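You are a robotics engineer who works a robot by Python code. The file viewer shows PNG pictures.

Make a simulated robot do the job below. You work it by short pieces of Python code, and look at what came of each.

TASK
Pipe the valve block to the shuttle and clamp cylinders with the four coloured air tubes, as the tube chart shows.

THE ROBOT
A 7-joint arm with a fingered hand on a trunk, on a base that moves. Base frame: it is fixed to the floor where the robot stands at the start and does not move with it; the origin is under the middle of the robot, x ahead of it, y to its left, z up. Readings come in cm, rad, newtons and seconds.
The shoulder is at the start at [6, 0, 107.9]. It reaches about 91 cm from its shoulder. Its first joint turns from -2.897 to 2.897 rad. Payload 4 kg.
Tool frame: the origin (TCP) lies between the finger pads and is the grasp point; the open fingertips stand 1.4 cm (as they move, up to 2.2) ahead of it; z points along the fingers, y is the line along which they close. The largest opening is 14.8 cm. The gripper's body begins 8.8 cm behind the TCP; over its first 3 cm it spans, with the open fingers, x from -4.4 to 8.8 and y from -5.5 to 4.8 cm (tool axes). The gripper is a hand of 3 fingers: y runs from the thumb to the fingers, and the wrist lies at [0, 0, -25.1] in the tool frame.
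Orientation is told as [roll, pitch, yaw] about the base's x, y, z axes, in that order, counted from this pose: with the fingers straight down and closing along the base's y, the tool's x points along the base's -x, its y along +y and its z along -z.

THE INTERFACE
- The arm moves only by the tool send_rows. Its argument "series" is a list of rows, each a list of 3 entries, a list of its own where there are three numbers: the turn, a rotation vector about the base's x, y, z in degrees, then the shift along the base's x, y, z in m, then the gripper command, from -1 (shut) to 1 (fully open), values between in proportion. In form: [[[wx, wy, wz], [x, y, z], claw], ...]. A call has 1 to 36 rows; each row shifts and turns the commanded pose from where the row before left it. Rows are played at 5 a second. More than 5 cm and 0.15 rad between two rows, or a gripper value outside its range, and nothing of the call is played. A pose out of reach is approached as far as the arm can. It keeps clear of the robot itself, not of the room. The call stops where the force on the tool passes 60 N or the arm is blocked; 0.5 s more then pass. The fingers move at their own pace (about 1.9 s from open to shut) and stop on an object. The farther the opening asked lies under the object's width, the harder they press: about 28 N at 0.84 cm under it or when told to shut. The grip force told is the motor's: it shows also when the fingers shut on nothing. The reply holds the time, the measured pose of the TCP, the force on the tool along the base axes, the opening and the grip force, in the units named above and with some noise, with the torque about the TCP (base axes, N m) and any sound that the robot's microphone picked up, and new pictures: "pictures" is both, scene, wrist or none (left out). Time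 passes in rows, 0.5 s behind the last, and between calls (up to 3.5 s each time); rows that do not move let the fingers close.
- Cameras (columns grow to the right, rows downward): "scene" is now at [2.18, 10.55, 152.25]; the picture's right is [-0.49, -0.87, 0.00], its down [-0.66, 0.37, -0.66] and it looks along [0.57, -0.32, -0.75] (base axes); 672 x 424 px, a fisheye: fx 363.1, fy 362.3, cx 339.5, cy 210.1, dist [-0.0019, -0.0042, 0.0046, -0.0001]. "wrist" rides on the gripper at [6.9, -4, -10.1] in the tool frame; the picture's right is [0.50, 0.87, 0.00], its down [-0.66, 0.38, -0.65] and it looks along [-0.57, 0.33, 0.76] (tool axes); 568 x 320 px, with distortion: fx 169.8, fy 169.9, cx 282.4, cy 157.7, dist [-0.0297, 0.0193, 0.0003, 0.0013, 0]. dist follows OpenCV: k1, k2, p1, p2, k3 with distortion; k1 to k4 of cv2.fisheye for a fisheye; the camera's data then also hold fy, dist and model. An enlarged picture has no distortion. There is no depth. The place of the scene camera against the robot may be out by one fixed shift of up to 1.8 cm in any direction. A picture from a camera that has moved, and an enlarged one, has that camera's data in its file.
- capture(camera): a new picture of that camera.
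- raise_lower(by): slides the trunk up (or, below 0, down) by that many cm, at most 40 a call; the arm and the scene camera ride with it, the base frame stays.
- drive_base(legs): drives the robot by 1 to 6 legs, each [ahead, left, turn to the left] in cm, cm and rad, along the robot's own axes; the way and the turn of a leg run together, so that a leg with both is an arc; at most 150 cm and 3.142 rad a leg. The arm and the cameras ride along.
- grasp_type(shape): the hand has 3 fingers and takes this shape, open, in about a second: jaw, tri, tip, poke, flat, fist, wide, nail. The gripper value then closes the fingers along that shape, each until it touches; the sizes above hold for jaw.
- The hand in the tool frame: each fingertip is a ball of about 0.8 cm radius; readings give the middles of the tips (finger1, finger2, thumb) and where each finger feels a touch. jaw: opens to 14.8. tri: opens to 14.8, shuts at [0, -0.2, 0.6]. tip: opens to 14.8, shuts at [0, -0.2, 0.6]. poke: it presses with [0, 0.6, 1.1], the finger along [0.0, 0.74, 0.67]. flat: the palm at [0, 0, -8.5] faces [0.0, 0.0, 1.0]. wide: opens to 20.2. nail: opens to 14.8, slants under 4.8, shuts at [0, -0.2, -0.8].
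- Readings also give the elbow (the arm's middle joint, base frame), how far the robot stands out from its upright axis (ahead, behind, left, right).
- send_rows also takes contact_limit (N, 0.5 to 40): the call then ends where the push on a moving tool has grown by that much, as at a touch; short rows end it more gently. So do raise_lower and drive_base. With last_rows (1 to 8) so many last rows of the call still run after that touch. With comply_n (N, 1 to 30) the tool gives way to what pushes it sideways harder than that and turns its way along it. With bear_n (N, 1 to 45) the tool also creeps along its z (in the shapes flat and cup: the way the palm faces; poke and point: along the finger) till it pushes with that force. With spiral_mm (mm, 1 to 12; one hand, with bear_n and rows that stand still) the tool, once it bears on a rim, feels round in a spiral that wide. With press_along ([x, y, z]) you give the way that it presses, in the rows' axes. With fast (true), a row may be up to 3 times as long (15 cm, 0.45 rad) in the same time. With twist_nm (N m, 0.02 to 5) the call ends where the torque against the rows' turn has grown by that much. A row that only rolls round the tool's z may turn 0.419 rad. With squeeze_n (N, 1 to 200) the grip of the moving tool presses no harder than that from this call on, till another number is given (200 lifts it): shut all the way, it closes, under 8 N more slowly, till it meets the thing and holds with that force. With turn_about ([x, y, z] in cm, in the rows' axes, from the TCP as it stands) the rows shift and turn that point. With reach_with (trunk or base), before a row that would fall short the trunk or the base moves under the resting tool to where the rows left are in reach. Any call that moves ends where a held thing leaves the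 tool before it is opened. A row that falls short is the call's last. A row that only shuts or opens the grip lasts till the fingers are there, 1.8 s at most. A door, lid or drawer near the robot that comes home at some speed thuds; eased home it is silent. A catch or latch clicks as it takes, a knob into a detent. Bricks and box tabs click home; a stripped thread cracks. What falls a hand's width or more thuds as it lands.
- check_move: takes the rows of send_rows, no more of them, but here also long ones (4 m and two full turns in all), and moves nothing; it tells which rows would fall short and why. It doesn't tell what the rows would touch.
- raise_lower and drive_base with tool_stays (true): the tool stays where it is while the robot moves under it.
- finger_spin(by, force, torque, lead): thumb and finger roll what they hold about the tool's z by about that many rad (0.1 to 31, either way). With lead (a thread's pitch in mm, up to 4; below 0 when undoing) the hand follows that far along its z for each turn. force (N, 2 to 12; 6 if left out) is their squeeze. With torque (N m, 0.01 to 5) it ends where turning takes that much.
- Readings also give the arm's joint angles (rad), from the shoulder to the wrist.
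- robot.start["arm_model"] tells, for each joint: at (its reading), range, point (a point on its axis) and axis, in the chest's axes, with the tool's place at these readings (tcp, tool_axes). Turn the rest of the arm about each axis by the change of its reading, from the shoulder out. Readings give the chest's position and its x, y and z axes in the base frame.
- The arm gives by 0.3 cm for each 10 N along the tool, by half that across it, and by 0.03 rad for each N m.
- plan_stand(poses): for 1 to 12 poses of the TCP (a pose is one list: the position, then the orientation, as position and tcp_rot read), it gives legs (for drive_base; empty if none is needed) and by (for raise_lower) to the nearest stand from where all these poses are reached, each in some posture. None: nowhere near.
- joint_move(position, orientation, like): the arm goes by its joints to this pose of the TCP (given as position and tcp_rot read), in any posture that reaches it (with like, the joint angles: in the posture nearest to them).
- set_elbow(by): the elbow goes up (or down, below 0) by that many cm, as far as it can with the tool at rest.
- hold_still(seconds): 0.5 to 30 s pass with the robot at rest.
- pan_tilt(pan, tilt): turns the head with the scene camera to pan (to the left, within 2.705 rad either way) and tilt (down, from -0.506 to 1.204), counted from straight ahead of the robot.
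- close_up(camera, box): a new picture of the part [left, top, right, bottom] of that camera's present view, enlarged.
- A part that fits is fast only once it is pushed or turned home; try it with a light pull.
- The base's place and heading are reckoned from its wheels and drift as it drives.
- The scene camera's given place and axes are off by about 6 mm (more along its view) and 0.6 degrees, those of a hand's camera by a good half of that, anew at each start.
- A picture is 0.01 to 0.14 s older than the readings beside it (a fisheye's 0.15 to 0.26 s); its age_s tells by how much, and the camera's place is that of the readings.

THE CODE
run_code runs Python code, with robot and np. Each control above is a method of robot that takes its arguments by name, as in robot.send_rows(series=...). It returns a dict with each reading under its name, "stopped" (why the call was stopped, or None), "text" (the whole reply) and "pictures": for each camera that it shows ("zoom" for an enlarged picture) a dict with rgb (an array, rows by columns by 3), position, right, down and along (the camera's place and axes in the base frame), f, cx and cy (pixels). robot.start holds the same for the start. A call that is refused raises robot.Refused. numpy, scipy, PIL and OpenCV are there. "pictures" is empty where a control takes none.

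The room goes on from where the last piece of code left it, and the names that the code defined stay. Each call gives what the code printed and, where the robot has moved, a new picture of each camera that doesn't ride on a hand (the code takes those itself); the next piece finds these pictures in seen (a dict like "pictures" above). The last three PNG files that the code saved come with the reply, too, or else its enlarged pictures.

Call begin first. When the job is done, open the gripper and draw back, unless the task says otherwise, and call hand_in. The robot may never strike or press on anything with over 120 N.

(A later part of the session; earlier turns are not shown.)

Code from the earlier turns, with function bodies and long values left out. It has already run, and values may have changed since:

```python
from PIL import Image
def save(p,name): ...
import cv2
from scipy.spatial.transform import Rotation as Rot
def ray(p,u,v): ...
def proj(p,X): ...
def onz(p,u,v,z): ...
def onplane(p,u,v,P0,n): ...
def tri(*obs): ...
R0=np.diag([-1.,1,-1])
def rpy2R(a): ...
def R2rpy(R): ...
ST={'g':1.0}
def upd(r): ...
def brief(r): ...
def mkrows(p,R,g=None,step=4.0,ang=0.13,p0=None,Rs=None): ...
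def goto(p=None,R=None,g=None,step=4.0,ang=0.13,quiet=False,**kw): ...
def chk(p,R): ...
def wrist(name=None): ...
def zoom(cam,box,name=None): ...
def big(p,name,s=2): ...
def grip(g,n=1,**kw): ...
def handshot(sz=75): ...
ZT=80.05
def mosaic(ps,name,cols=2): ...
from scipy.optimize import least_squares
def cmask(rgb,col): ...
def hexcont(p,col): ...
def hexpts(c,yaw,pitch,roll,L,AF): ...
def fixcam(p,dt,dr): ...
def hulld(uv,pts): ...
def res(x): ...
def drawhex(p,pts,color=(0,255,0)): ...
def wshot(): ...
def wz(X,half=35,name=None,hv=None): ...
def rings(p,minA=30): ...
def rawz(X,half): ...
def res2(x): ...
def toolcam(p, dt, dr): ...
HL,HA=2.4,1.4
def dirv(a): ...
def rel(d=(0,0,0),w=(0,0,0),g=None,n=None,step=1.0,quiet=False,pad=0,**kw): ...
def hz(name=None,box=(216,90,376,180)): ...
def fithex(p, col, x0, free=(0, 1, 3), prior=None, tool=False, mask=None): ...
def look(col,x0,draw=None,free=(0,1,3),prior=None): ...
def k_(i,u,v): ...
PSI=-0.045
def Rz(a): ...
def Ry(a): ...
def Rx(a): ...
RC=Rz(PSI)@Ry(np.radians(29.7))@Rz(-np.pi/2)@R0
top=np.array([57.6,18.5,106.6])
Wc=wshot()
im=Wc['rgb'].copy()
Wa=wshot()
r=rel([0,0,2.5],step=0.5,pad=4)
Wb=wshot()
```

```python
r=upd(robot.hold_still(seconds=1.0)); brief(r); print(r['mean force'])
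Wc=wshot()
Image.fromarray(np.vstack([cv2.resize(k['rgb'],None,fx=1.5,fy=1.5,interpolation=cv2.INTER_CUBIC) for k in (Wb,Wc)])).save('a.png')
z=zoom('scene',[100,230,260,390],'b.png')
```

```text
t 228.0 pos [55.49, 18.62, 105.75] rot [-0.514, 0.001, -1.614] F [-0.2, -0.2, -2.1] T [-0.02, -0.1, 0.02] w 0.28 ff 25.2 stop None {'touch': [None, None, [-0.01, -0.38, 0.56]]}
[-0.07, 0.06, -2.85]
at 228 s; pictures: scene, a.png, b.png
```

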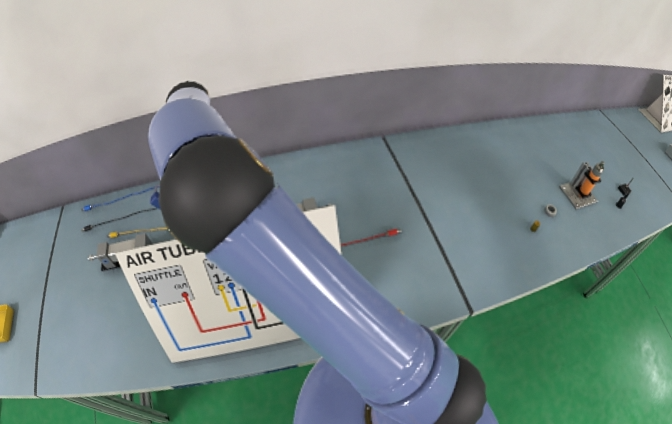

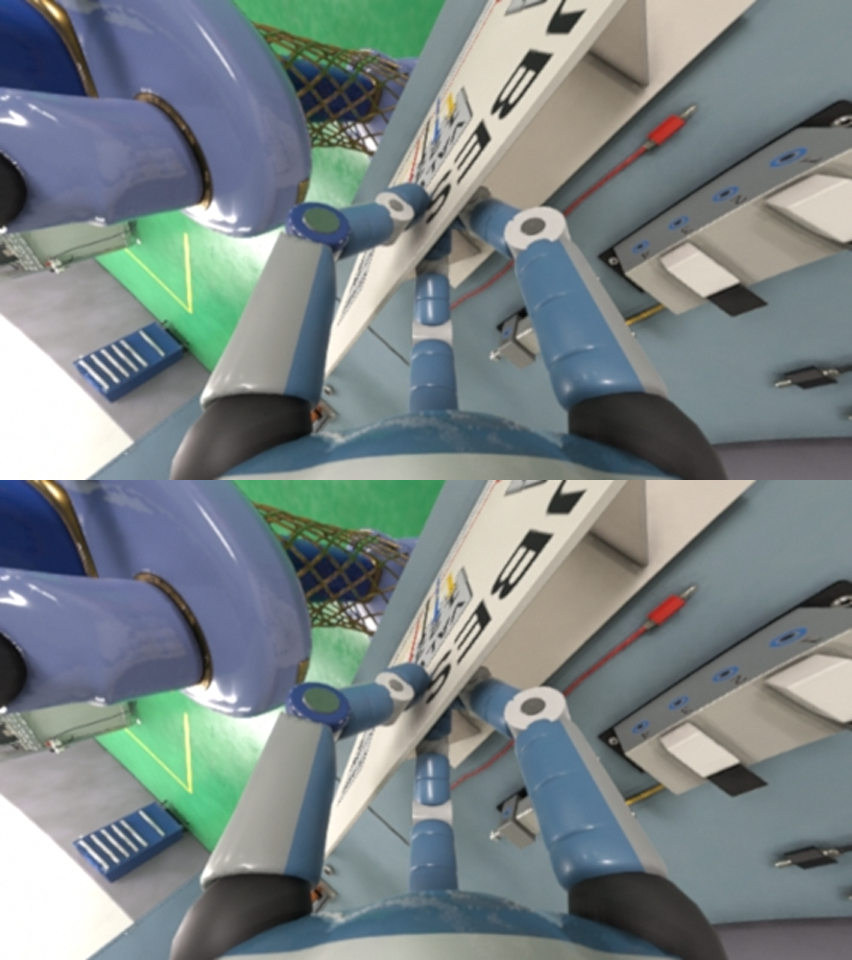

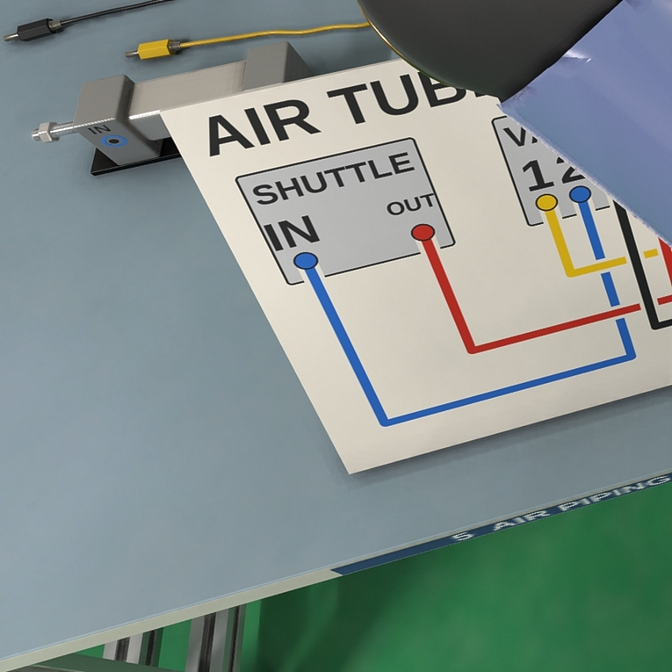

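```python
r=rel([-0.5,0,1.5],step=0.5,pad=3); print(r.get('mean force'))
r=rel([-1.0,-26,0],step=1.0,pad=3); print(r.get('mean force'),r['joint angles'])
if not r['stopped']:
    r=rel([-1.1,-27,0],step=1.0,pad=3); print(r.get('mean force'),r['joint angles'])
big(wshot(),'a.png')
```

```text
t 229.5 pos [55.13, 18.53, 107.26] rot [-0.514, 0.001, -1.614] F [0.4, 0.1, -3.0] T [-0.01, -0.12, -0.01] w 0.28 ff 24.8 stop None {'touch': [None, None, [-0.05, -0.34, 0.5]]}
[0.0, 0.03, -2.64]
t 235.6 pos [53.87, -7.37, 107.4] rot [-0.514, 0.001, -1.614] F [-0.5, -0.5, -3.2] T [0.01, -0.12, -0.01] w 0.28 ff 24.3 stop None {'touch': [None, None, [0.05, -0.37, 0.53]]}
[0.05, -0.16, -3.03] [-0.527, 0.604, -0.834, 1.653, 0.293, 1.585, -0.367]
t 241.9 pos [52.75, -34.2, 107.26] rot [-0.514, 0.003, -1.614] F [0.7, 0.4, -3.2] T [-0.03, -0.07, 0.02] w 0.28 ff 25.0 stop None {'touch': [None, None, [-0.03, -0.44, 0.43]]}
[-0.08, 0.42, -2.8] [0.113, 0.843, -0.833, 1.26, 0.215, 1.625, -0.857]
at 242 s; pictures: scene, a.png
```

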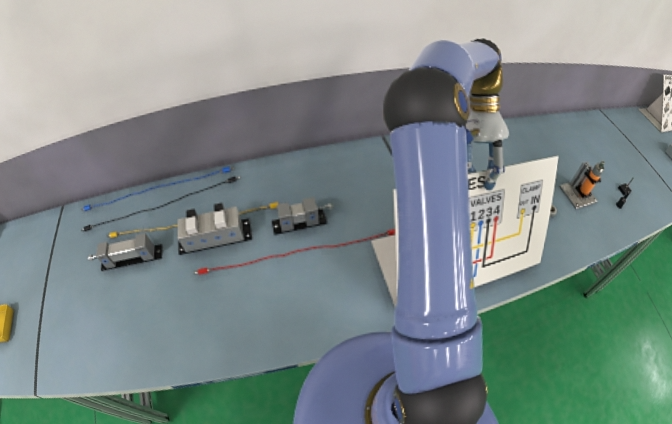

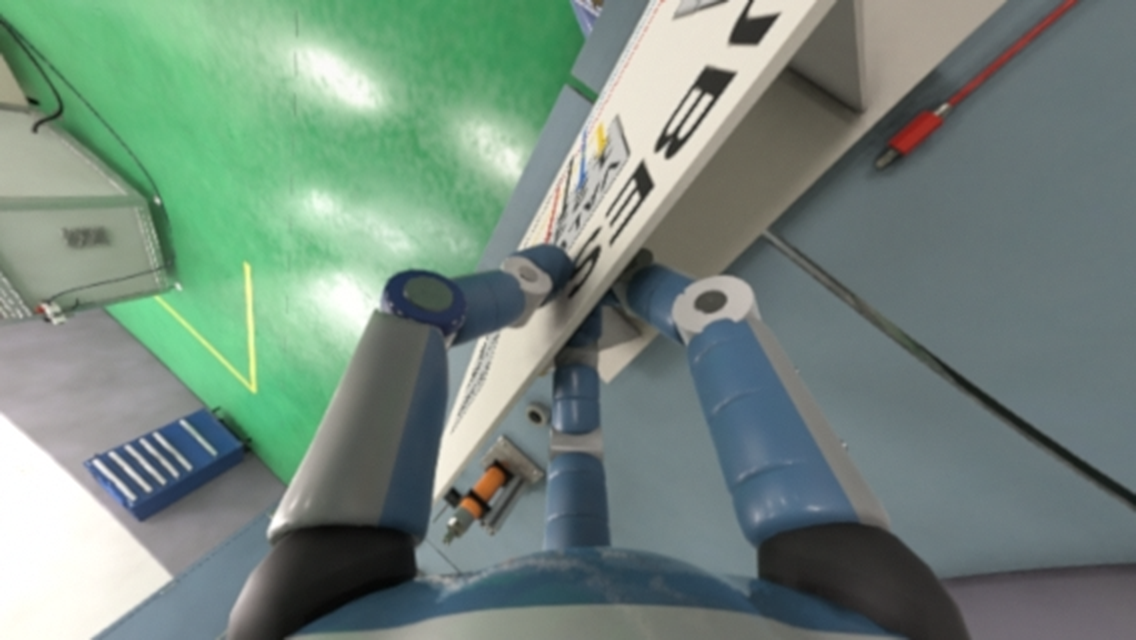

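```python
r=rel([0,0,-1.5],step=0.3,pad=3,contact_limit=4); print(r.get('mean force'))
for i in range(8):
    r=rel([0,0,-0.4],step=0.2,pad=4); mf=r.get('mean force'); print(mf)
    if mf[2]>-0.3: break
big(wshot(),'a.png')
```

```text
t 243.7 pos [52.88, -34.21, 105.9] rot [-0.514, 0.001, -1.614] F [-0.3, -0.2, -2.5] T [0.03, -0.11, 0.0] w 0.28 ff 24.6 stop None {'touch': [None, None, [0.03, -0.4, 0.47]]}
[0.02, 0.11, -2.74]
t 245.0 pos [52.74, -34.29, 105.5] rot [-0.514, 0.001, -1.614] F [1.6, 0.1, -3.3] T [0.0, -0.09, 0.01] w 0.28 ff 25.3 stop None {'touch': [None, None, [-0.02, -0.45, 0.52]]}
[-0.14, 0.2, -2.83]
t 246.3 pos [52.58, -34.2, 105.01] rot [-0.517, 0.0, -1.614] F [0.6, -0.4, -3.2] T [0.0, -0.03, 0.0] w 0.28 ff 24.9 stop None {'touch': [None, None, [0.0, -0.35, 0.55]]}
[-0.21, 0.38, -2.63]
t 248.2 pos [52.72, -34.14, 104.68] rot [-0.519, 0.0, -1.614] F [-0.2, -0.3, -1.0] T [0.02, -0.03, 0.0] w 0.28 ff 25.2 stop None {'touch': [None, None, [0.0, -0.48, 0.55]]}
[0.17, -0.01, -1.47]
t 249.5 pos [52.7, -34.11, 104.18] rot [-0.519, 0.0, -1.614] F [0.2, 0.2, -1.5] T [0.0, 0.02, 0.03] w 0.28 ff 24.4 stop None {'touch': [None, None, [0.06, -0.4, 0.52]]}
[0.25, -0.17, -0.95]
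t 250.8 pos [52.64, -34.15, 103.9] rot [-0.52, 0.001, -1.615] F [-0.5, 0.8, 5.2] T [0.0, 0.03, 0.03] w 0.3 ff 24.9 stop None {'touch': [None, None, [-0.03, -0.36, 0.53]]}
[0.29, -0.04, 5.51]
at 251 s; pictures: scene, a.png
```

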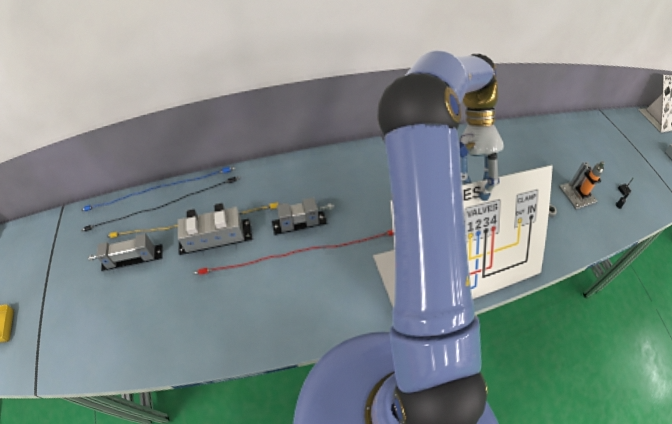

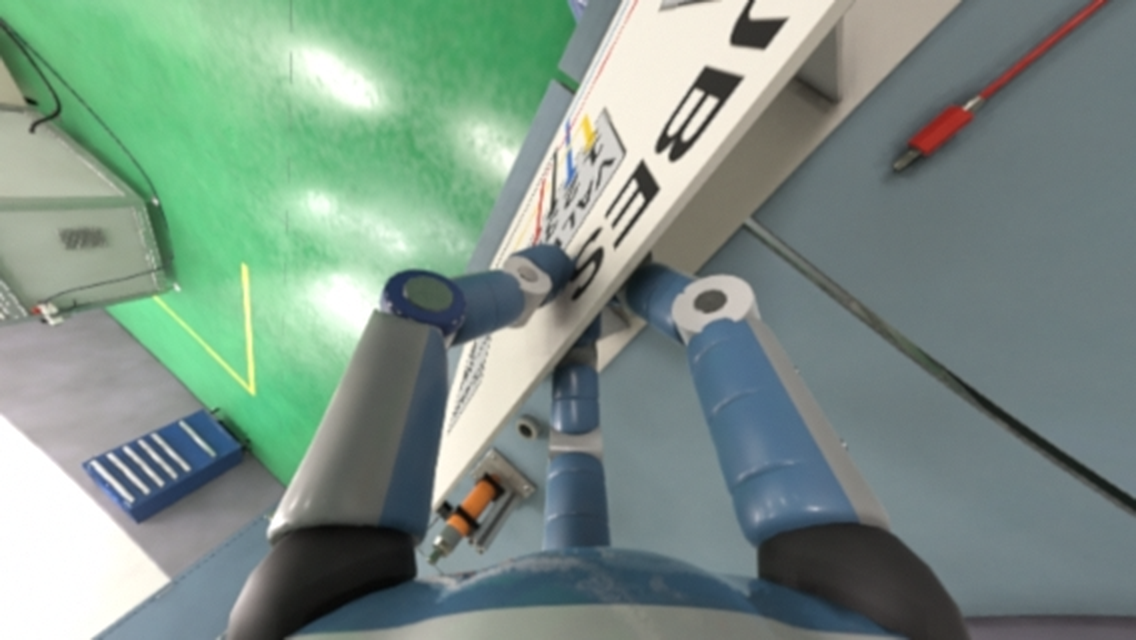

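```python
rel([0,0,0.15],quiet=True); grip(-0.3,3); PCARD2=ST['p'].copy()
rel(-RC[:,2]*9,step=1.5)
goto([55,-15,118],rpy2R([0,0,-1.6]),quiet=True)
r=upd(robot.drive_base(legs=[[-1,26,0]])); brief(r); print(r['robot x, y, heading'])
goto([50,-5,112],rpy2R([0,0,-0.8]),quiet=True)
r=robot.pan_tilt(pan=-0.25,tilt=0.95)
```

```text
t 255.1 pos [56.98, -34.35, 111.78] rot [-0.519, 0.001, -1.614] F [-0.9, -0.1, -0.1] T [0.0, -0.02, -0.03] w 5.08 ff 0.0 stop None {}
t 259.4 pos [54.21, 10.81, 117.86] rot [-0.002, -0.001, -1.609] F [0.4, 0.2, 0.4] T [0.0, 0.01, -0.02] w 5.08 ff 0.0 stop None {}
[11.65, 21.88, -0.009]
at 263 s; pictures: scene
```

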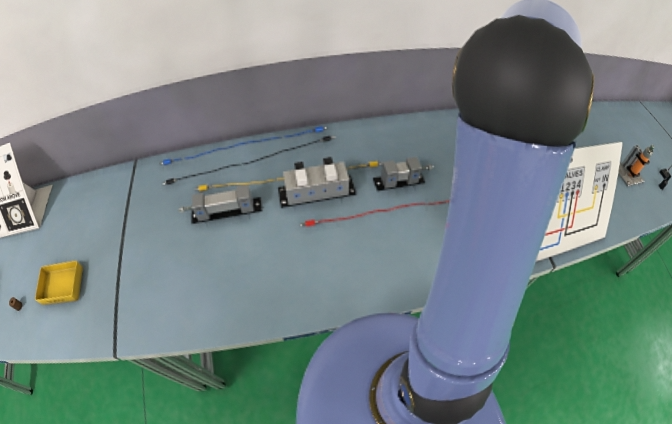

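```python
def wrap(a): return (a+np.pi)%(2*np.pi)-np.pi
def findplug(col,x0,half=60,draw=None):
    p=wz(np.array(x0[:3]),half); x,e=fithex(p,col,x0)
    print('plug',x[:4],'err %.2f'%e,'in tool',p['tR'].T@(x[:3]-p['tp']))
    if draw is not None: draw.append(drawhex(p,hexpts(x[:3],*x[3:],HL,HA)))
    return x
def pickA(col,x0,psi,D,sq=12,hi=88):
    x=np.array(x0,float)
    R=rpy2R([0,0,psi]); goto([x[0],x[1],hi],R,g=-0.4,quiet=True); rel(pad=1,quiet=True)
    x=findplug(col,x,draw=D)
    psi=psi+wrap(2*(x[3]-psi))/2; R=rpy2R([0,0,psi])
    T=x[:3]+R[:,1]*0.45; T[2]=83.4
    goto(T,R,quiet=True); rel(pad=1,quiet=True)
    x=findplug(col,x,draw=D)
    d=x[:3]+R[:,1]*0.45-ST['p']; d[2]=-0.9; rel(d,quiet=True)
    r=rel([0,0,-1.6],step=0.15,contact_limit=2.0,quiet=True)
    r=grip(-1,2,squeeze_n=sq); brief(r); print(r['fingertips'])
    D.append(hz()['rgb'])
    return x
D=[]
goto([62,30,100],rpy2R([0,0,-1.6]),quiet=True)
x=pickA('red',[66.6,30.9,80.75,1.53,0,0],-1.6,D)
r=rel([0,0,2],step=0.4,pad=2); print(r['fingertips']); D.append(hz()['rgb'])
mosaic([cv2.resize(d,(568,320)) for d in D],'a.png')
```

```text
plug [66.611 29.303 80.75   1.501] err 1.04 in tool [-1.975  0.216  7.238]
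plug [66.557 29.421 80.75   1.502] err 1.00 in tool [ 0.203 -0.434  2.7  ]
t 271.0 pos [67.05, 29.23, 81.54] rot [0.001, 0.003, -1.64] F [-0.2, 0.3, 0.4] T [-0.01, 0.07, -0.02] w 4.48 ff 0.0 stop stopped in row 9: the force on the tool changed by as much as was asked; the commanded pose now lies on the row's line, as far along as the tool got {'touch': [None, None, [-0.21, -3.27, 1.55]]}
t 273.1 pos [67.19, 29.46, 81.62] rot [0.002, 0.003, -1.64] F [0.5, 1.7, 2.4] T [0.04, -0.02, 0.03] w 1.84 ff 12.0 stop None {'touch': [[0.75, 0.43, 0.57], [-0.81, 0.25, 0.89], [-0.13, -0.94, 0.67]]}
[[0.87, 0.72, 0.4], [-0.77, 0.79, 0.35], [0.07, -1.37, 0.37]]
t 275.6 pos [67.38, 29.31, 83.59] rot [0.002, 0.003, -1.64] F [-0.4, 0.1, -1.1] T [0.01, -0.02, 0.02] w 1.78 ff 12.4 stop None {'touch': [[0.84, 0.13, 0.93], [-1.14, 0.23, 1.12], [-0.17, -1.05, 0.63]]}
[[0.92, 0.6, 0.43], [-1.05, 0.59, 0.47], [0.07, -1.37, 0.37]]
at 276 s; pictures: scene, a.png
```

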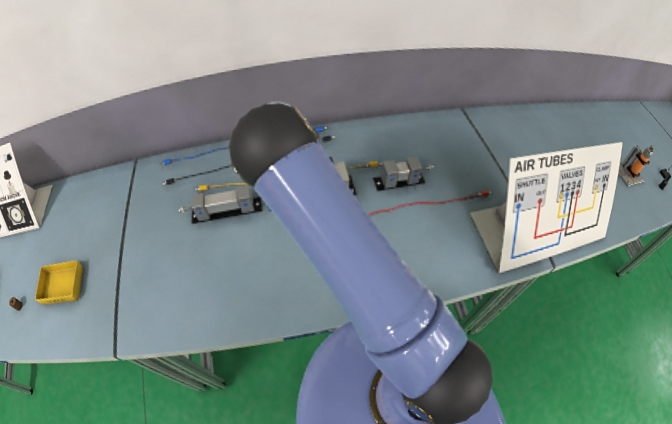

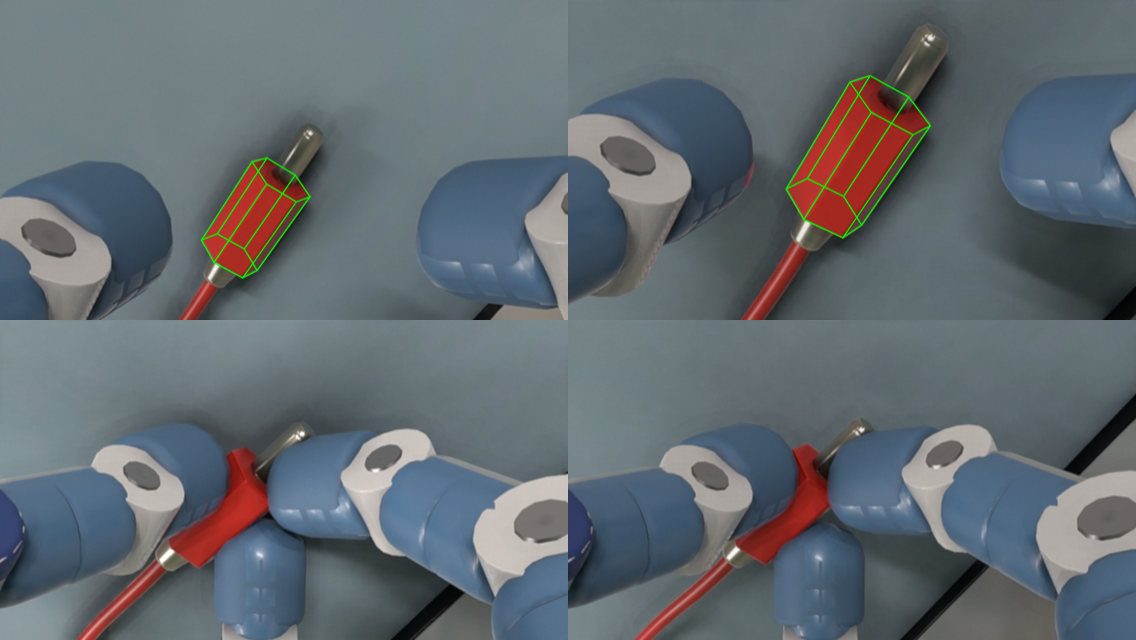

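```python
D=[]
r=rel([-3,2,2],step=1,quiet=True)
r=goto([58,42,86],rpy2R([0,0,-1.64-1.55]),step=1.0,ang=0.08); print(r['fingertips']); D.append(hz()['rgb'])
r=rel([4,0,-3],step=0.7,quiet=True)
r=rel([0,0,-1.6],step=0.2,contact_limit=2.5)
grip(-0.4,3); rel([0,0,5],quiet=True,pad=1)
x=findplug('red',[*ST['p'][:2],80.75,0,0,0],draw=D)
mosaic([cv2.resize(d,(568,320)) for d in D],'a.png')
goto([55,20,105],quiet=True)
```

```text
t 281.3 pos [58.15, 42.07, 86.17] rot [0.0, -0.004, 3.091] F [0.5, 0.1, -0.6] T [0.01, -0.01, 0.0] w 1.8 ff 12.4 stop None {'touch': [[0.91, 0.1, 0.92], [-1.09, 0.17, 1.18], [-0.12, -0.86, 0.74]]}
[[0.92, 0.6, 0.43], [-1.05, 0.59, 0.47], [0.07, -1.37, 0.37]]
t 285.7 pos [62.18, 41.97, 81.68] rot [0.0, -0.004, 3.093] F [0.6, 0.0, 1.0] T [0.03, -0.05, 0.02] w 1.85 ff 11.7 stop stopped in row 8: the force on the tool changed by as much as was asked; the commanded pose now lies on the row's line, as far along as the tool got {'touch': [[0.88, 0.09, 0.9], [-1.16, 0.2, 1.06], [-0.13, -0.88, 0.69]]}
plug [61.637 42.724 80.75   0.215] err 0.54 in tool [-0.646 -0.742  5.903]
at 291 s; pictures: scene, a.png
```

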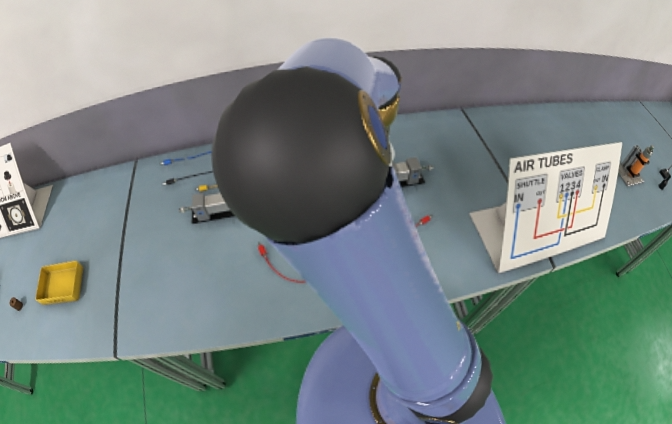

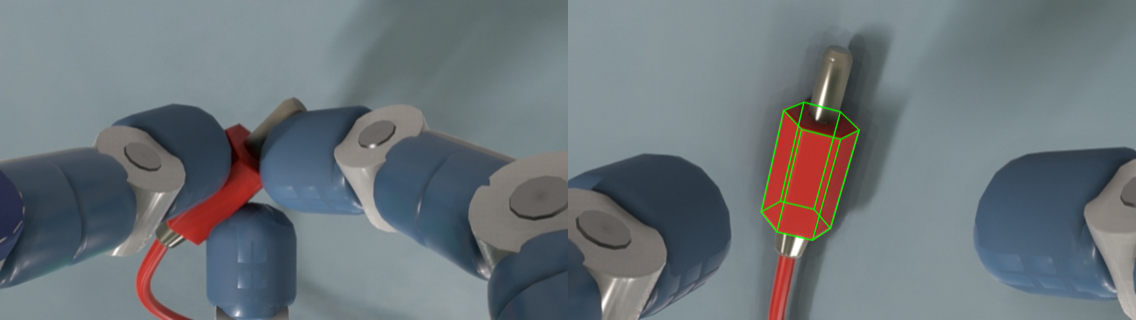

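```python
def Rpen(a,beta):
    f=dirv(a); u=np.array([0,0,1.]); b=np.radians(beta)
    z=f*np.sin(b)-u*np.cos(b); y=-u*np.sin(b)-f*np.cos(b)
    return np.stack([np.cross(y,z),y,z],1)
r=upd(robot.drive_base(legs=[[-7,4,0]])); brief(r); print(r['robot x, y, heading'],r['joint angles'])
Rp=Rpen(0.215,62)
chk([60,42.4,95],Rp)
goto([58,38,100],rpy2R([0,0,0]),quiet=True); print(ST['r']['joint angles'])
chk([60,42.4,95],Rp); print(R2rpy(Rp))
```

```text
t 292.3 pos [47.67, 24.32, 104.8] rot [0.0, -0.005, 3.094] F [0.6, 0.4, 0.7] T [0.03, 0.02, 0.01] w 4.67 ff 0.1 stop None {}
[4.51, 26.07, -0.015] [-1.044, 0.49, -1.319, 2.068, 0.564, 1.023, 1.044]
every row is in reach
fingertips at the last pose, as now bent (base frame): [[60.3, 39.8, 93.4], [59.3, 44.9, 93.4], [61.8, 42.7, 97.4]]
[-1.019, 1.578, -1.965, 1.785, 1.485, 1.958, 3.014]
every row is in reach
fingertips at the last pose, as now bent (base frame): [[60.2, 39.8, 93.4], [59.2, 44.9, 93.4], [61.8, 42.8, 97.5]]
[-1.082  0.     1.786]
at 296 s; pictures: scene
```

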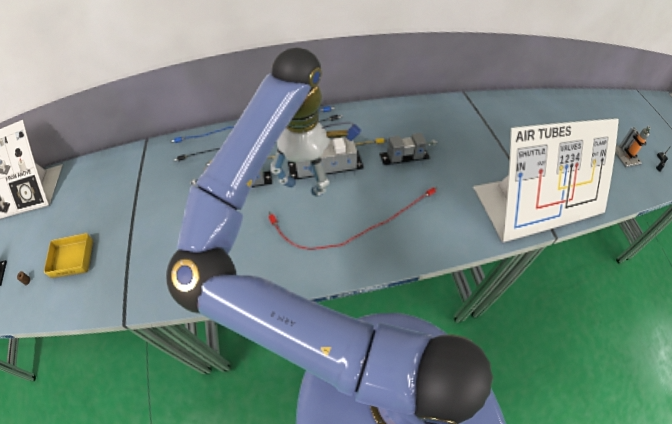

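```python
AM=robot.start['arm_model']
def fk(q,r=None,full=False):
    r=r or ST['r']; Rr=np.eye(3); t=np.zeros(3); pts=[]
    for i in range(7):
        ax=np.array(AM['axis'][i]); ax/=np.linalg.norm(ax); p=np.array(AM['point'][i]); pts.append(Rr@p+t)
        M=Rot.from_rotvec(ax*(q[i]-AM['at'][i])).as_matrix()
        t=Rr@(p-M@p)+t; Rr=Rr@M
    C=np.array(r['chest axes']).T; c=np.array(r['chest position'])
    P=C@(Rr@np.array(AM['tcp'])+t)+c; R=C@Rr@np.array(AM['tool_axes']).T
    return (P,R,np.array(pts)@C.T+c) if full else (P,R)
RNG=np.array(AM['range'])
def ik(p,R,q0,w=None,r=None):
    q0=np.array(q0,float)
    def f(q):
        P,Rq=fk(q,r); return np.r_[(P-p),Rot.from_matrix(Rq@R.T).as_rotvec()*30,(q-q0)*0.02,q[2]*0.1]
    s=least_squares(f,np.clip(q0,RNG[:,0]+.01,RNG[:,1]-.01),bounds=(RNG[:,0],RNG[:,1])); return s.x,np.linalg.norm(s.fun[:6])
print(fk(ST['r']['joint angles']),ST['p'])
ROT1=Rz(np.radians(-120))  # puts finger1 where the thumb would be
def Rpen(a,beta):
    f=dirv(a); u=np.array([0,0,1.]); b=np.radians(beta)
    z=f*np.sin(b)-u*np.cos(b); y=-u*np.sin(b)-f*np.cos(b)
    return np.stack([np.cross(y,z),y,z],1)@ROT1
Rp=Rpen(0.215,62); print(Rp@[.866,.5,0],Rp@[0,-1,0],Rp@[6.9,-4,-10.1],R2rpy(Rpen(0,0)))
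for P_,R_ in [([60,42.4,95],Rp),([61,42.4,82],Rp),([72,44.7,85],Rpen(PSI,62)),([72,57,85],Rpen(PSI,62)),([70,-1,85],Rpen(PSI,62)),([62,20,82],Rpen(PSI,62))]:
    q,e=ik(np.array(P_),R_,[0,0.6,0,1.8,0,-0.3,1.0]); print(q,round(e,2),fk(q,full=True)[2][[3,5]].round(0).tolist())
rel(w=[0,0,2.0]); rel(w=[0,0,1.6]); print(ST['r']['joint angles'],ST['r']['elbow'])
```

```text
(array([ 55.011,  33.818, 101.451]), array([[-0.619, -0.785, -0.004],
       [-0.785,  0.619, -0.003],
       [ 0.005,  0.002, -1.   ]])) [ 55.01  33.93 101.41]
[0.459 0.1   0.883] [-0.414  0.796 -0.441] [-8.364  5.251  8.252] [ 0.     0.    -2.618]
[-0.404  0.611  0.011  2.403  0.203 -0.958  1.011] 0.0 [[31.0, 34.0, 138.0], [38.0, 38.0, 107.0]]
[-0.388  1.055  0.013  2.202  0.163 -1.199  1.056] 0.0 [[40.0, 37.0, 126.0], [39.0, 38.0, 94.0]]
[-0.478  1.045  0.002  1.801  0.625 -0.833  0.851] 0.0 [[38.0, 40.0, 127.0], [50.0, 46.0, 97.0]]
[-0.69   1.142  0.013  1.508  1.02  -0.769  0.567] 0.0 [[36.0, 46.0, 124.0], [50.0, 58.0, 97.0]]
[ 0.595  1.063 -0.002  1.741 -0.711 -0.811  1.296] 0.0 [[36.0, 8.0, 126.0], [48.0, -0.0, 97.0]]
[ 0.154  1.056 -0.002  2.244 -0.115 -1.24   1.029] 0.0 [[41.0, 21.0, 126.0], [40.0, 21.0, 94.0]]
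t 300.3 pos [55.02, 33.96, 101.46] rot [0.005, 0.001, 2.903] F [-0.2, 0.1, -0.1] T [0.01, -0.02, 0.0] w 4.68 ff 0.0 stop None {}
t 303.6 pos [54.98, 33.93, 101.46] rot [0.004, 0.002, -1.774] F [0.3, -0.4, -0.5] T [0.0, 0.01, 0.02] w 4.68 ff 0.1 stop None {}
[-1.114, 0.997, -1.484, 1.792, 1.023, 1.377, -0.408] [26.68, 49.77, 130.68]
at 304 s; pictures: scene
```

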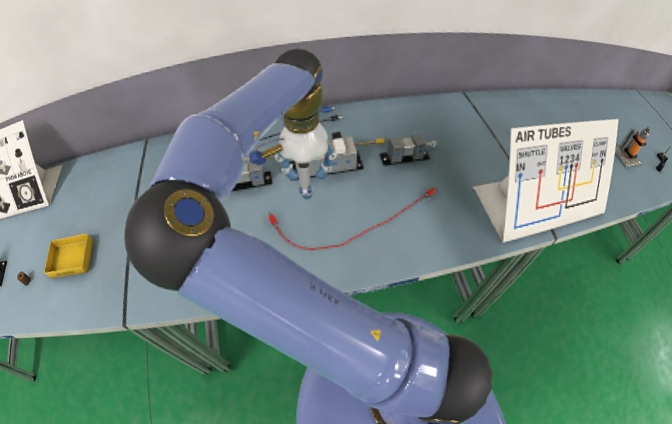

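```python
def jmove(p,R,q0,quiet=False):
    q,e=ik(np.array(p,float),R,q0)
    assert e<0.3,(q,e)
    r=upd(robot.joint_move(position=[float(v) for v in p],orientation=[float(v) for v in R2rpy(R)],like=[float(v) for v in q]))
    if not quiet: brief(r); print(q,r['joint angles'])
    return r
QV=[0,0.6,0,1.6,0,1.0,0.]; QP=[0,0.8,0,2.0,0,-0.9,1.0]
jmove([58,38,103],rpy2R([0,0,-2.4]),QV)
jmove([60,42,98],Rp,QP)
big(wshot(),'a.png')
```

```text
t 306.1 pos [57.98, 37.97, 102.93] rot [-0.003, -0.003, -2.403] F [0.8, 0.5, 0.2] T [0.02, -0.01, -0.02] w 4.68 ff 0.1 stop None {}
[-0.269  0.485 -0.009  1.605  0.005  1.052  1.074] [-0.269, 0.487, -0.012, 1.602, 0.007, 1.058, 1.077]
t 308.5 pos [60.02, 41.91, 97.96] rot [0.751, 0.87, -2.041] F [-0.8, 0.7, 0.7] T [0.01, 0.0, -0.06] w 4.68 ff 0.0 stop None {}
[-0.391  0.506  0.012  2.422  0.203 -0.874  0.992] [-0.37, 0.499, 0.028, 2.423, 0.201, -0.866, 0.983]
at 308 s; pictures: scene, a.png
```

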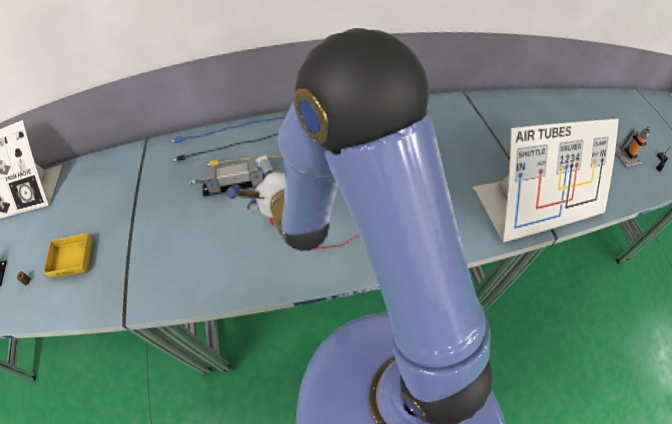

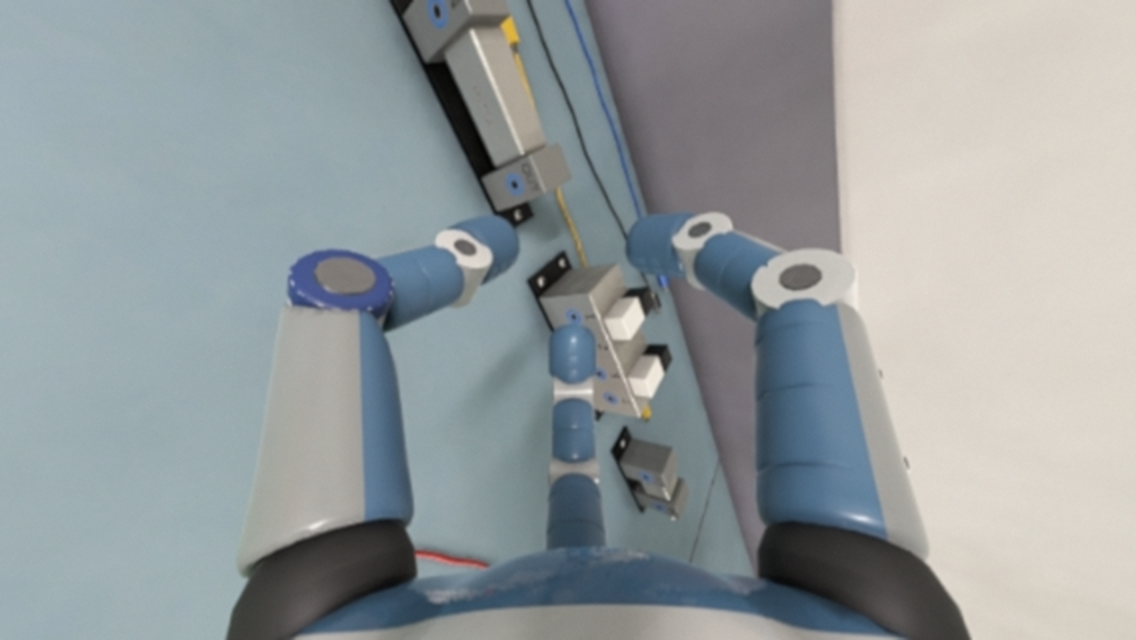

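```python
def penT(x,R,d=0.9,r=1.6):
    pin=x[:3]+(d-1.2)*dirv(x[3]); pin[2]=ZT+0.8
    return pin+R@np.array([.866,.5,0])*0.5*r-R[:,2]*0.6
D=[]
T=penT(x,Rp); goto(T+[0,0,4]-dirv(x[3])*3,Rp,g=-0.5,step=2); rel(pad=1,quiet=True)
x=findplug('red',x,draw=D)
Rp=Rpen(x[3],62); T=penT(x,Rp); goto(T+[0,0,1.6],Rp,step=1); rel(pad=1,quiet=True)
x=findplug('red',x,draw=D)
T=penT(x,Rp); d=T-ST['p']; d[2]=-0.6; rel(d,quiet=True)
r=rel([0,0,-1.6],step=0.15,contact_limit=2.0); print(r['fingertips'],T)
x=findplug('red',x,draw=D)
mosaic([cv2.resize(d,(568,320)) for d in D],'a.png')
```

```text
t 310.3 pos [58.21, 42.14, 85.88] rot [0.751, 0.871, -2.037] F [-0.1, -0.1, 0.3] T [-0.01, 0.02, -0.01] w 3.65 ff 0.2 stop None {}
plug [61.497 42.758 80.75   0.201] err 1.66 in tool [-2.632 -1.391  5.381]
t 312.0 pos [61.09, 42.53, 83.37] rot [0.768, 0.871, -2.045] F [-0.3, 0.0, 0.7] T [0.0, -0.01, 0.0] w 3.66 ff 0.1 stop None {}
plug [61.576 42.653 80.75   0.218] err 1.18 in tool [-1.821 -1.078  1.674]
t 314.5 pos [61.17, 42.57, 82.34] rot [0.766, 0.873, -2.046] F [-0.5, 0.5, 0.7] T [0.03, 0.01, -0.01] w 3.66 ff 0.1 stop stopped in row 5: the force on the tool changed by as much as was asked; the commanded pose now lies on the row's line, as far along as the tool got {'touch': [None, None, [-0.47, -2.77, 1.45]]}
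[[2.32, 1.29, 0.62], [-2.28, 1.33, 0.57], [0.0, -2.59, 0.65]] [61.132 42.557 81.838]
plug [61.612 42.638 80.75   0.222] err 1.12 in tool [-1.05  -0.587  1.132]
at 315 s; pictures: scene, a.png
```

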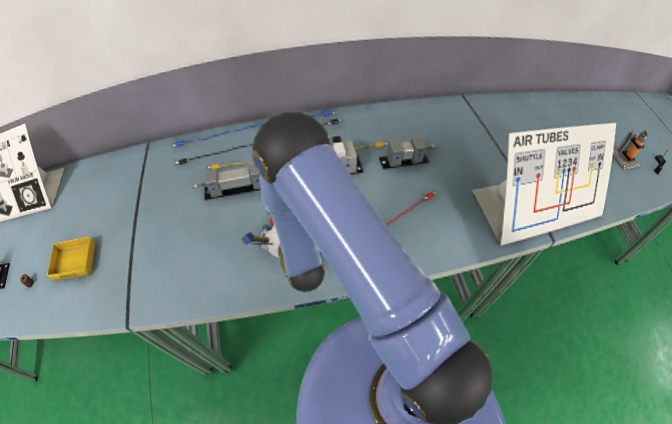

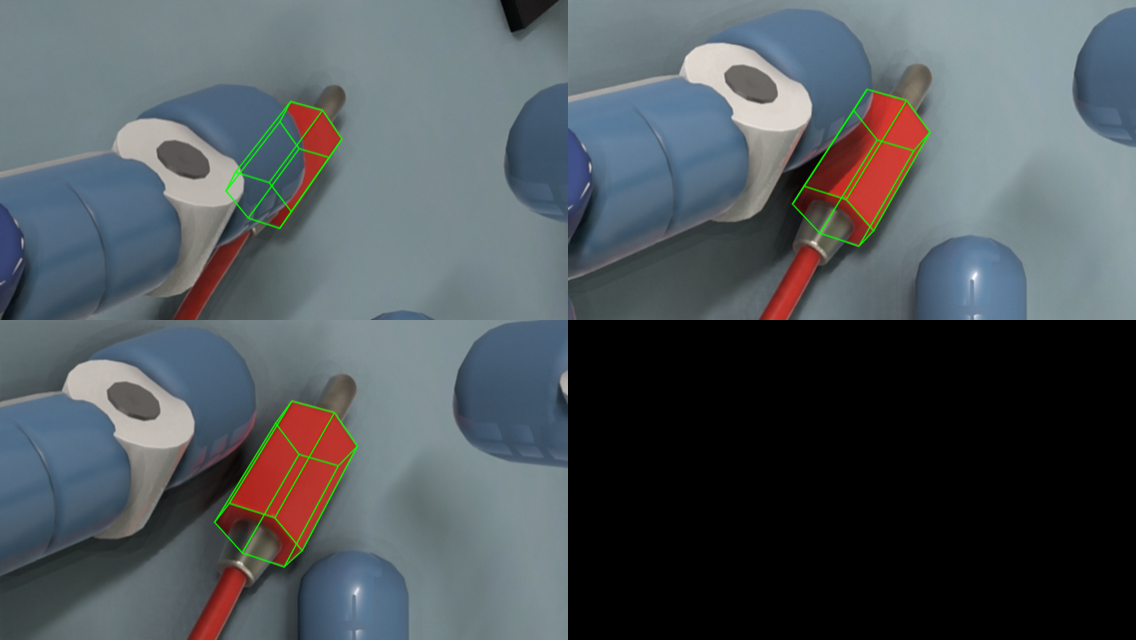

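```python
D=[]
r=grip(-0.7,2); 
r=rel([0,0,-0.8],step=0.1,contact_limit=3.5); print(r['fingertips'])
D.append(hz()['rgb'])
r=rel([0,0,-0.1],g=-0.8,pad=3,squeeze_n=8); print(r['fingertips'])
D.append(hz()['rgb'])
r=grip(-1,3,squeeze_n=8); brief(r); print(r['fingertips'])
D.append(hz()['rgb'])
mosaic([cv2.resize(d,(568,320)) for d in D],'a.png')
```

```text
t 317.4 pos [61.18, 42.61, 81.98] rot [0.768, 0.873, -2.043] F [0.0, 0.5, 2.2] T [-0.04, 0.02, 0.0] w 2.09 ff 0.0 stop stopped in row 8: the force on the tool changed by as much as was asked; the commanded pose now lies on the row's line, as far along as the tool got {'touch': [None, [-3.72, 1.4, -0.45], [-0.46, -2.01, 1.53]]}
[[1.69, 0.86, 0.62], [-1.64, 1.12, 0.59], [0.07, -1.9, 0.6]]
t 318.8 pos [61.03, 42.58, 81.92] rot [0.768, 0.873, -2.045] F [0.3, 0.7, 1.6] T [0.02, 0.05, -0.02] w 1.65 ff 3.0 stop None {'touch': [None, [-1.03, 0.14, 0.61], [-0.52, -1.11, 0.77]]}
[[1.01, 0.68, 0.38], [-0.99, 0.9, 0.47], [-0.05, -1.39, 0.51]]
t 319.9 pos [61.04, 42.6, 81.88] rot [0.765, 0.871, -2.045] F [0.0, 0.0, 0.4] T [0.01, 0.02, 0.01] w 1.58 ff 3.5 stop None {'touch': [None, [-0.88, 0.28, 0.71], [-0.4, -1.0, 0.62]]}
[[0.74, 0.36, 0.23], [-0.86, 1.02, 0.4], [0.06, -1.32, 0.56]]
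at 320 s; pictures: scene, a.png
```

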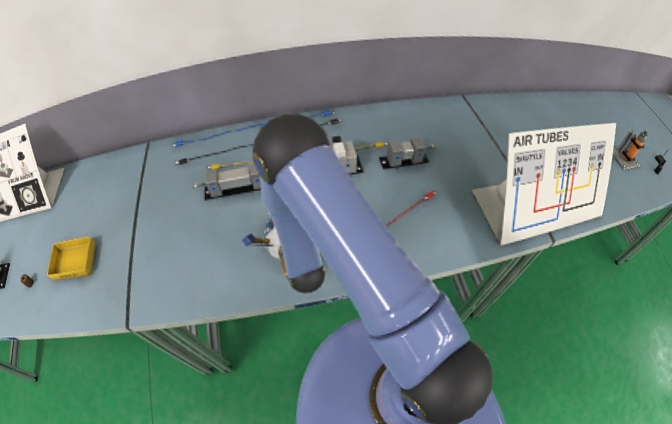

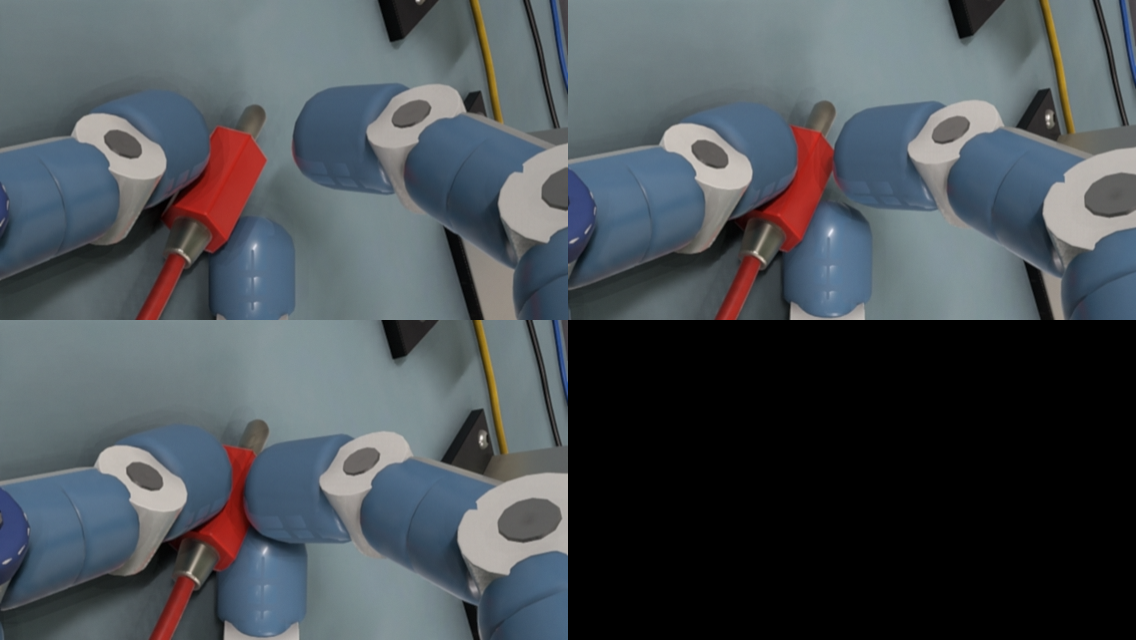

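```python
D=[]
r=grip(-1,8,squeeze_n=8); brief(r); print(r['fingertips'])
D.append(hz()['rgb'])
r=rel([0,0,3.3],step=0.4,pad=3); print(r['fingertips'])
D.append(hz()['rgb'])
mosaic([cv2.resize(d,(568,320)) for d in D],'a.png')
```

```text
t 321.6 pos [61.04, 42.58, 81.91] rot [0.768, 0.871, -2.046] F [-1.3, 0.5, 1.6] T [0.01, 0.02, 0.02] w 1.69 ff 3.5 stop None {'touch': [None, [-1.01, 0.21, 0.59], [-0.32, -1.13, 0.62]]}
[[0.8, 0.46, 0.39], [-0.87, 0.78, 0.41], [-0.06, -1.46, 0.44]]
t 322.9 pos [61.03, 42.56, 82.94] rot [0.768, 0.871, -2.046] F [-0.4, 0.2, 0.1] T [0.01, 0.0, -0.01] w 0.49 ff 0.0 stop stopped in row 5: the held thing left the tool; the commanded pose is now the measured one {}
[[0.92, 0.47, 0.66], [-0.76, 0.48, 0.58], [0.02, -1.13, 0.6]]
at 323 s; pictures: scene, a.png
```

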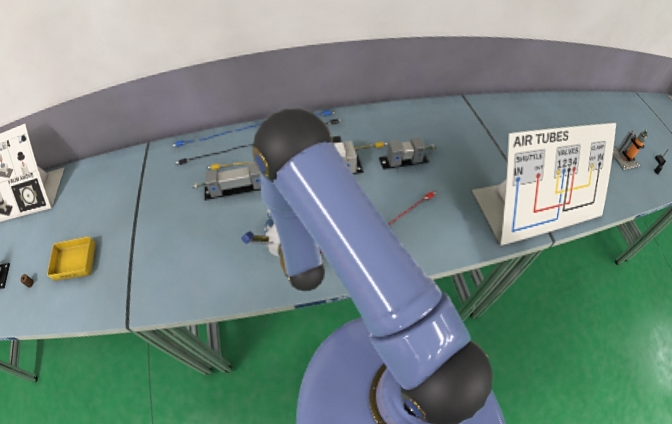

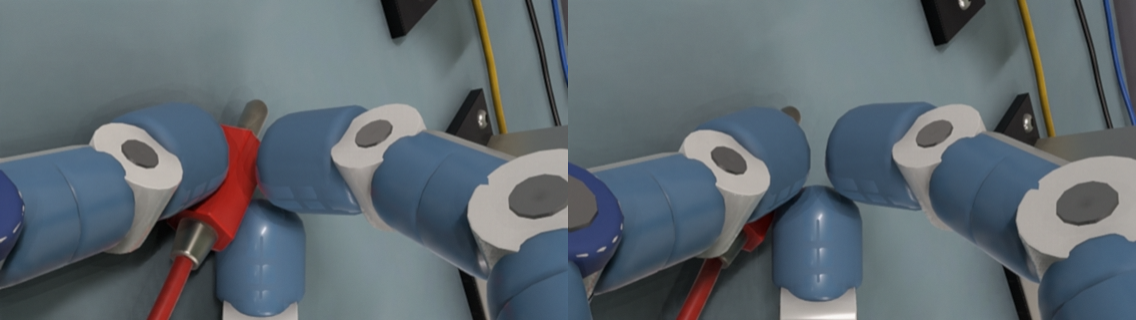

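```python
D=[]
grip(-0.55,3,squeeze_n=10)
x=findplug('red',x,draw=D)
BETA=53
Rp=Rpen(x[3],BETA); T=penT(x,Rp,d=0.85,r=1.4); goto(T+[0,0,1.6],Rp,step=1); rel(pad=1,quiet=True)
x=findplug('red',x,draw=D)
T=penT(x,Rp,d=0.85,r=1.4); d=T-ST['p']; d[2]=-0.6; rel(d,quiet=True)
def tipsz(r):
    return (np.array(r['fingertips'])@ST['R'].T+ST['p'])[:,2].round(2)
r=rel([0,0,-1.6],step=0.15,contact_limit=2.0); print(tipsz(r),T)
r=grip(-0.7,2)
r=rel([0,0,-0.8],step=0.1,contact_limit=4); print(tipsz(r),r['fingertips']); D.append(hz()['rgb'])
r=rel([0,0,-0.25],g=-0.8,n=3,pad=3); print(tipsz(r),r['fingertips']); D.append(hz()['rgb'])
mosaic([cv2.resize(d,(568,320)) for d in D],'a.png')
```

```text
plug [61.427 42.789 80.75   0.289] err 1.17 in tool [-1.403 -1.001  1.4  ]
t 325.0 pos [61.15, 42.66, 83.34] rot [0.589, 0.769, -2.088] F [-0.3, 0.3, -0.4] T [0.01, -0.05, -0.01] w 3.38 ff 0.1 stop None {}
plug [61.441 42.771 80.75   0.277] err 1.01 in tool [-1.605 -0.977  1.797]
t 327.7 pos [61.0, 42.77, 82.37] rot [0.588, 0.77, -2.089] F [0.6, 0.1, 2.0] T [0.03, 0.01, -0.02] w 3.38 ff 0.1 stop stopped in row 6: the force on the tool changed by as much as was asked; the commanded pose now lies on the row's line, as far along as the tool got {'touch': [None, None, [-0.54, -2.56, 1.55]]}
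[84.05 81.04 81.08] [61.049 42.658 81.77 ]
t 330.7 pos [60.9, 42.76, 82.18] rot [0.586, 0.771, -2.088] F [-0.7, -0.5, 2.2] T [0.03, 0.03, 0.01] w 2.2 ff 0.1 stop stopped in row 6: the force on the tool changed by as much as was asked; the commanded pose now lies on the row's line, as far along as the tool got {'touch': [None, None, [-0.5, -1.9, 1.45]]}
[83.37 81.1  81.08] [[1.63, 0.93, 0.52], [-1.56, 0.89, 0.58], [-0.04, -1.78, 0.61]]
t 332.6 pos [60.83, 42.75, 81.85] rot [0.59, 0.77, -2.086] F [-1.4, 0.3, 2.4] T [0.05, 0.03, -0.01] w 1.56 ff 3.2 stop None {'touch': [None, [-0.88, 0.24, 0.54], [-0.36, -0.91, 0.56]]}
[82.27 81.29 81.16] [[0.6, 0.3, 0.2], [-0.91, 0.8, 0.41], [0.02, -1.19, 0.39]]
at 333 s; pictures: scene, a.png
```

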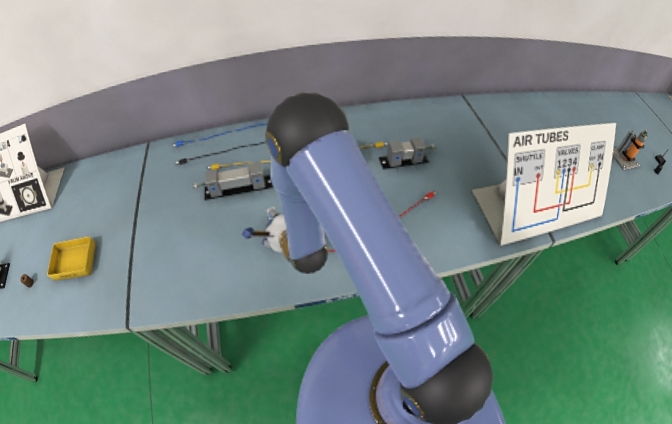

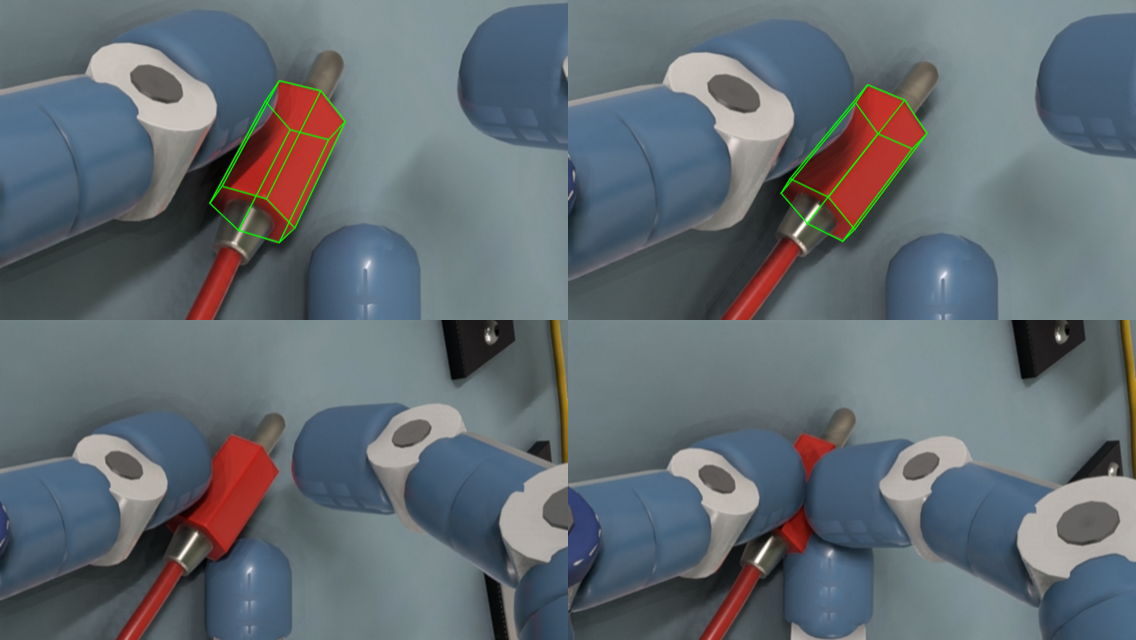

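```python
D=[]
r=rel([0,0,-0.2],n=2,pad=3); print(tipsz(r),r['fingertips'],r.get('mean force')); D.append(hz()['rgb'])
r=rel([0,0,1.5],step=0.2,pad=3); print(tipsz(r),r['fingertips']); D.append(hz()['rgb'])
mosaic([cv2.resize(d,(568,320)) for d in D],'a.png')
```

```text
t 334.0 pos [60.91, 42.86, 81.8] rot [0.591, 0.773, -2.086] F [-1.3, 0.3, 6.8] T [-0.01, 0.01, 0.01] w 1.57 ff 3.8 stop None {'touch': [None, [-0.96, 0.32, 0.51], [-0.45, -0.91, 0.61]]}
[82.29 81.34 81.11] [[0.68, 0.35, 0.21], [-0.82, 0.88, 0.4], [0.02, -1.19, 0.39]] [-0.29, 0.59, 6.39]
t 336.7 pos [60.97, 42.76, 83.1] rot [0.59, 0.769, -2.086] F [-0.5, -0.3, 0.5] T [0.0, 0.0, -0.01] w 1.55 ff 0.2 stop stopped in row 11: the held thing left the tool; the commanded pose is now the measured one {}
[83.92 82.15 82.09] [[1.35, 0.71, 0.67], [-1.3, 0.64, 0.5], [0.03, -1.59, 0.66]]
at 337 s; pictures: scene, a.png
```

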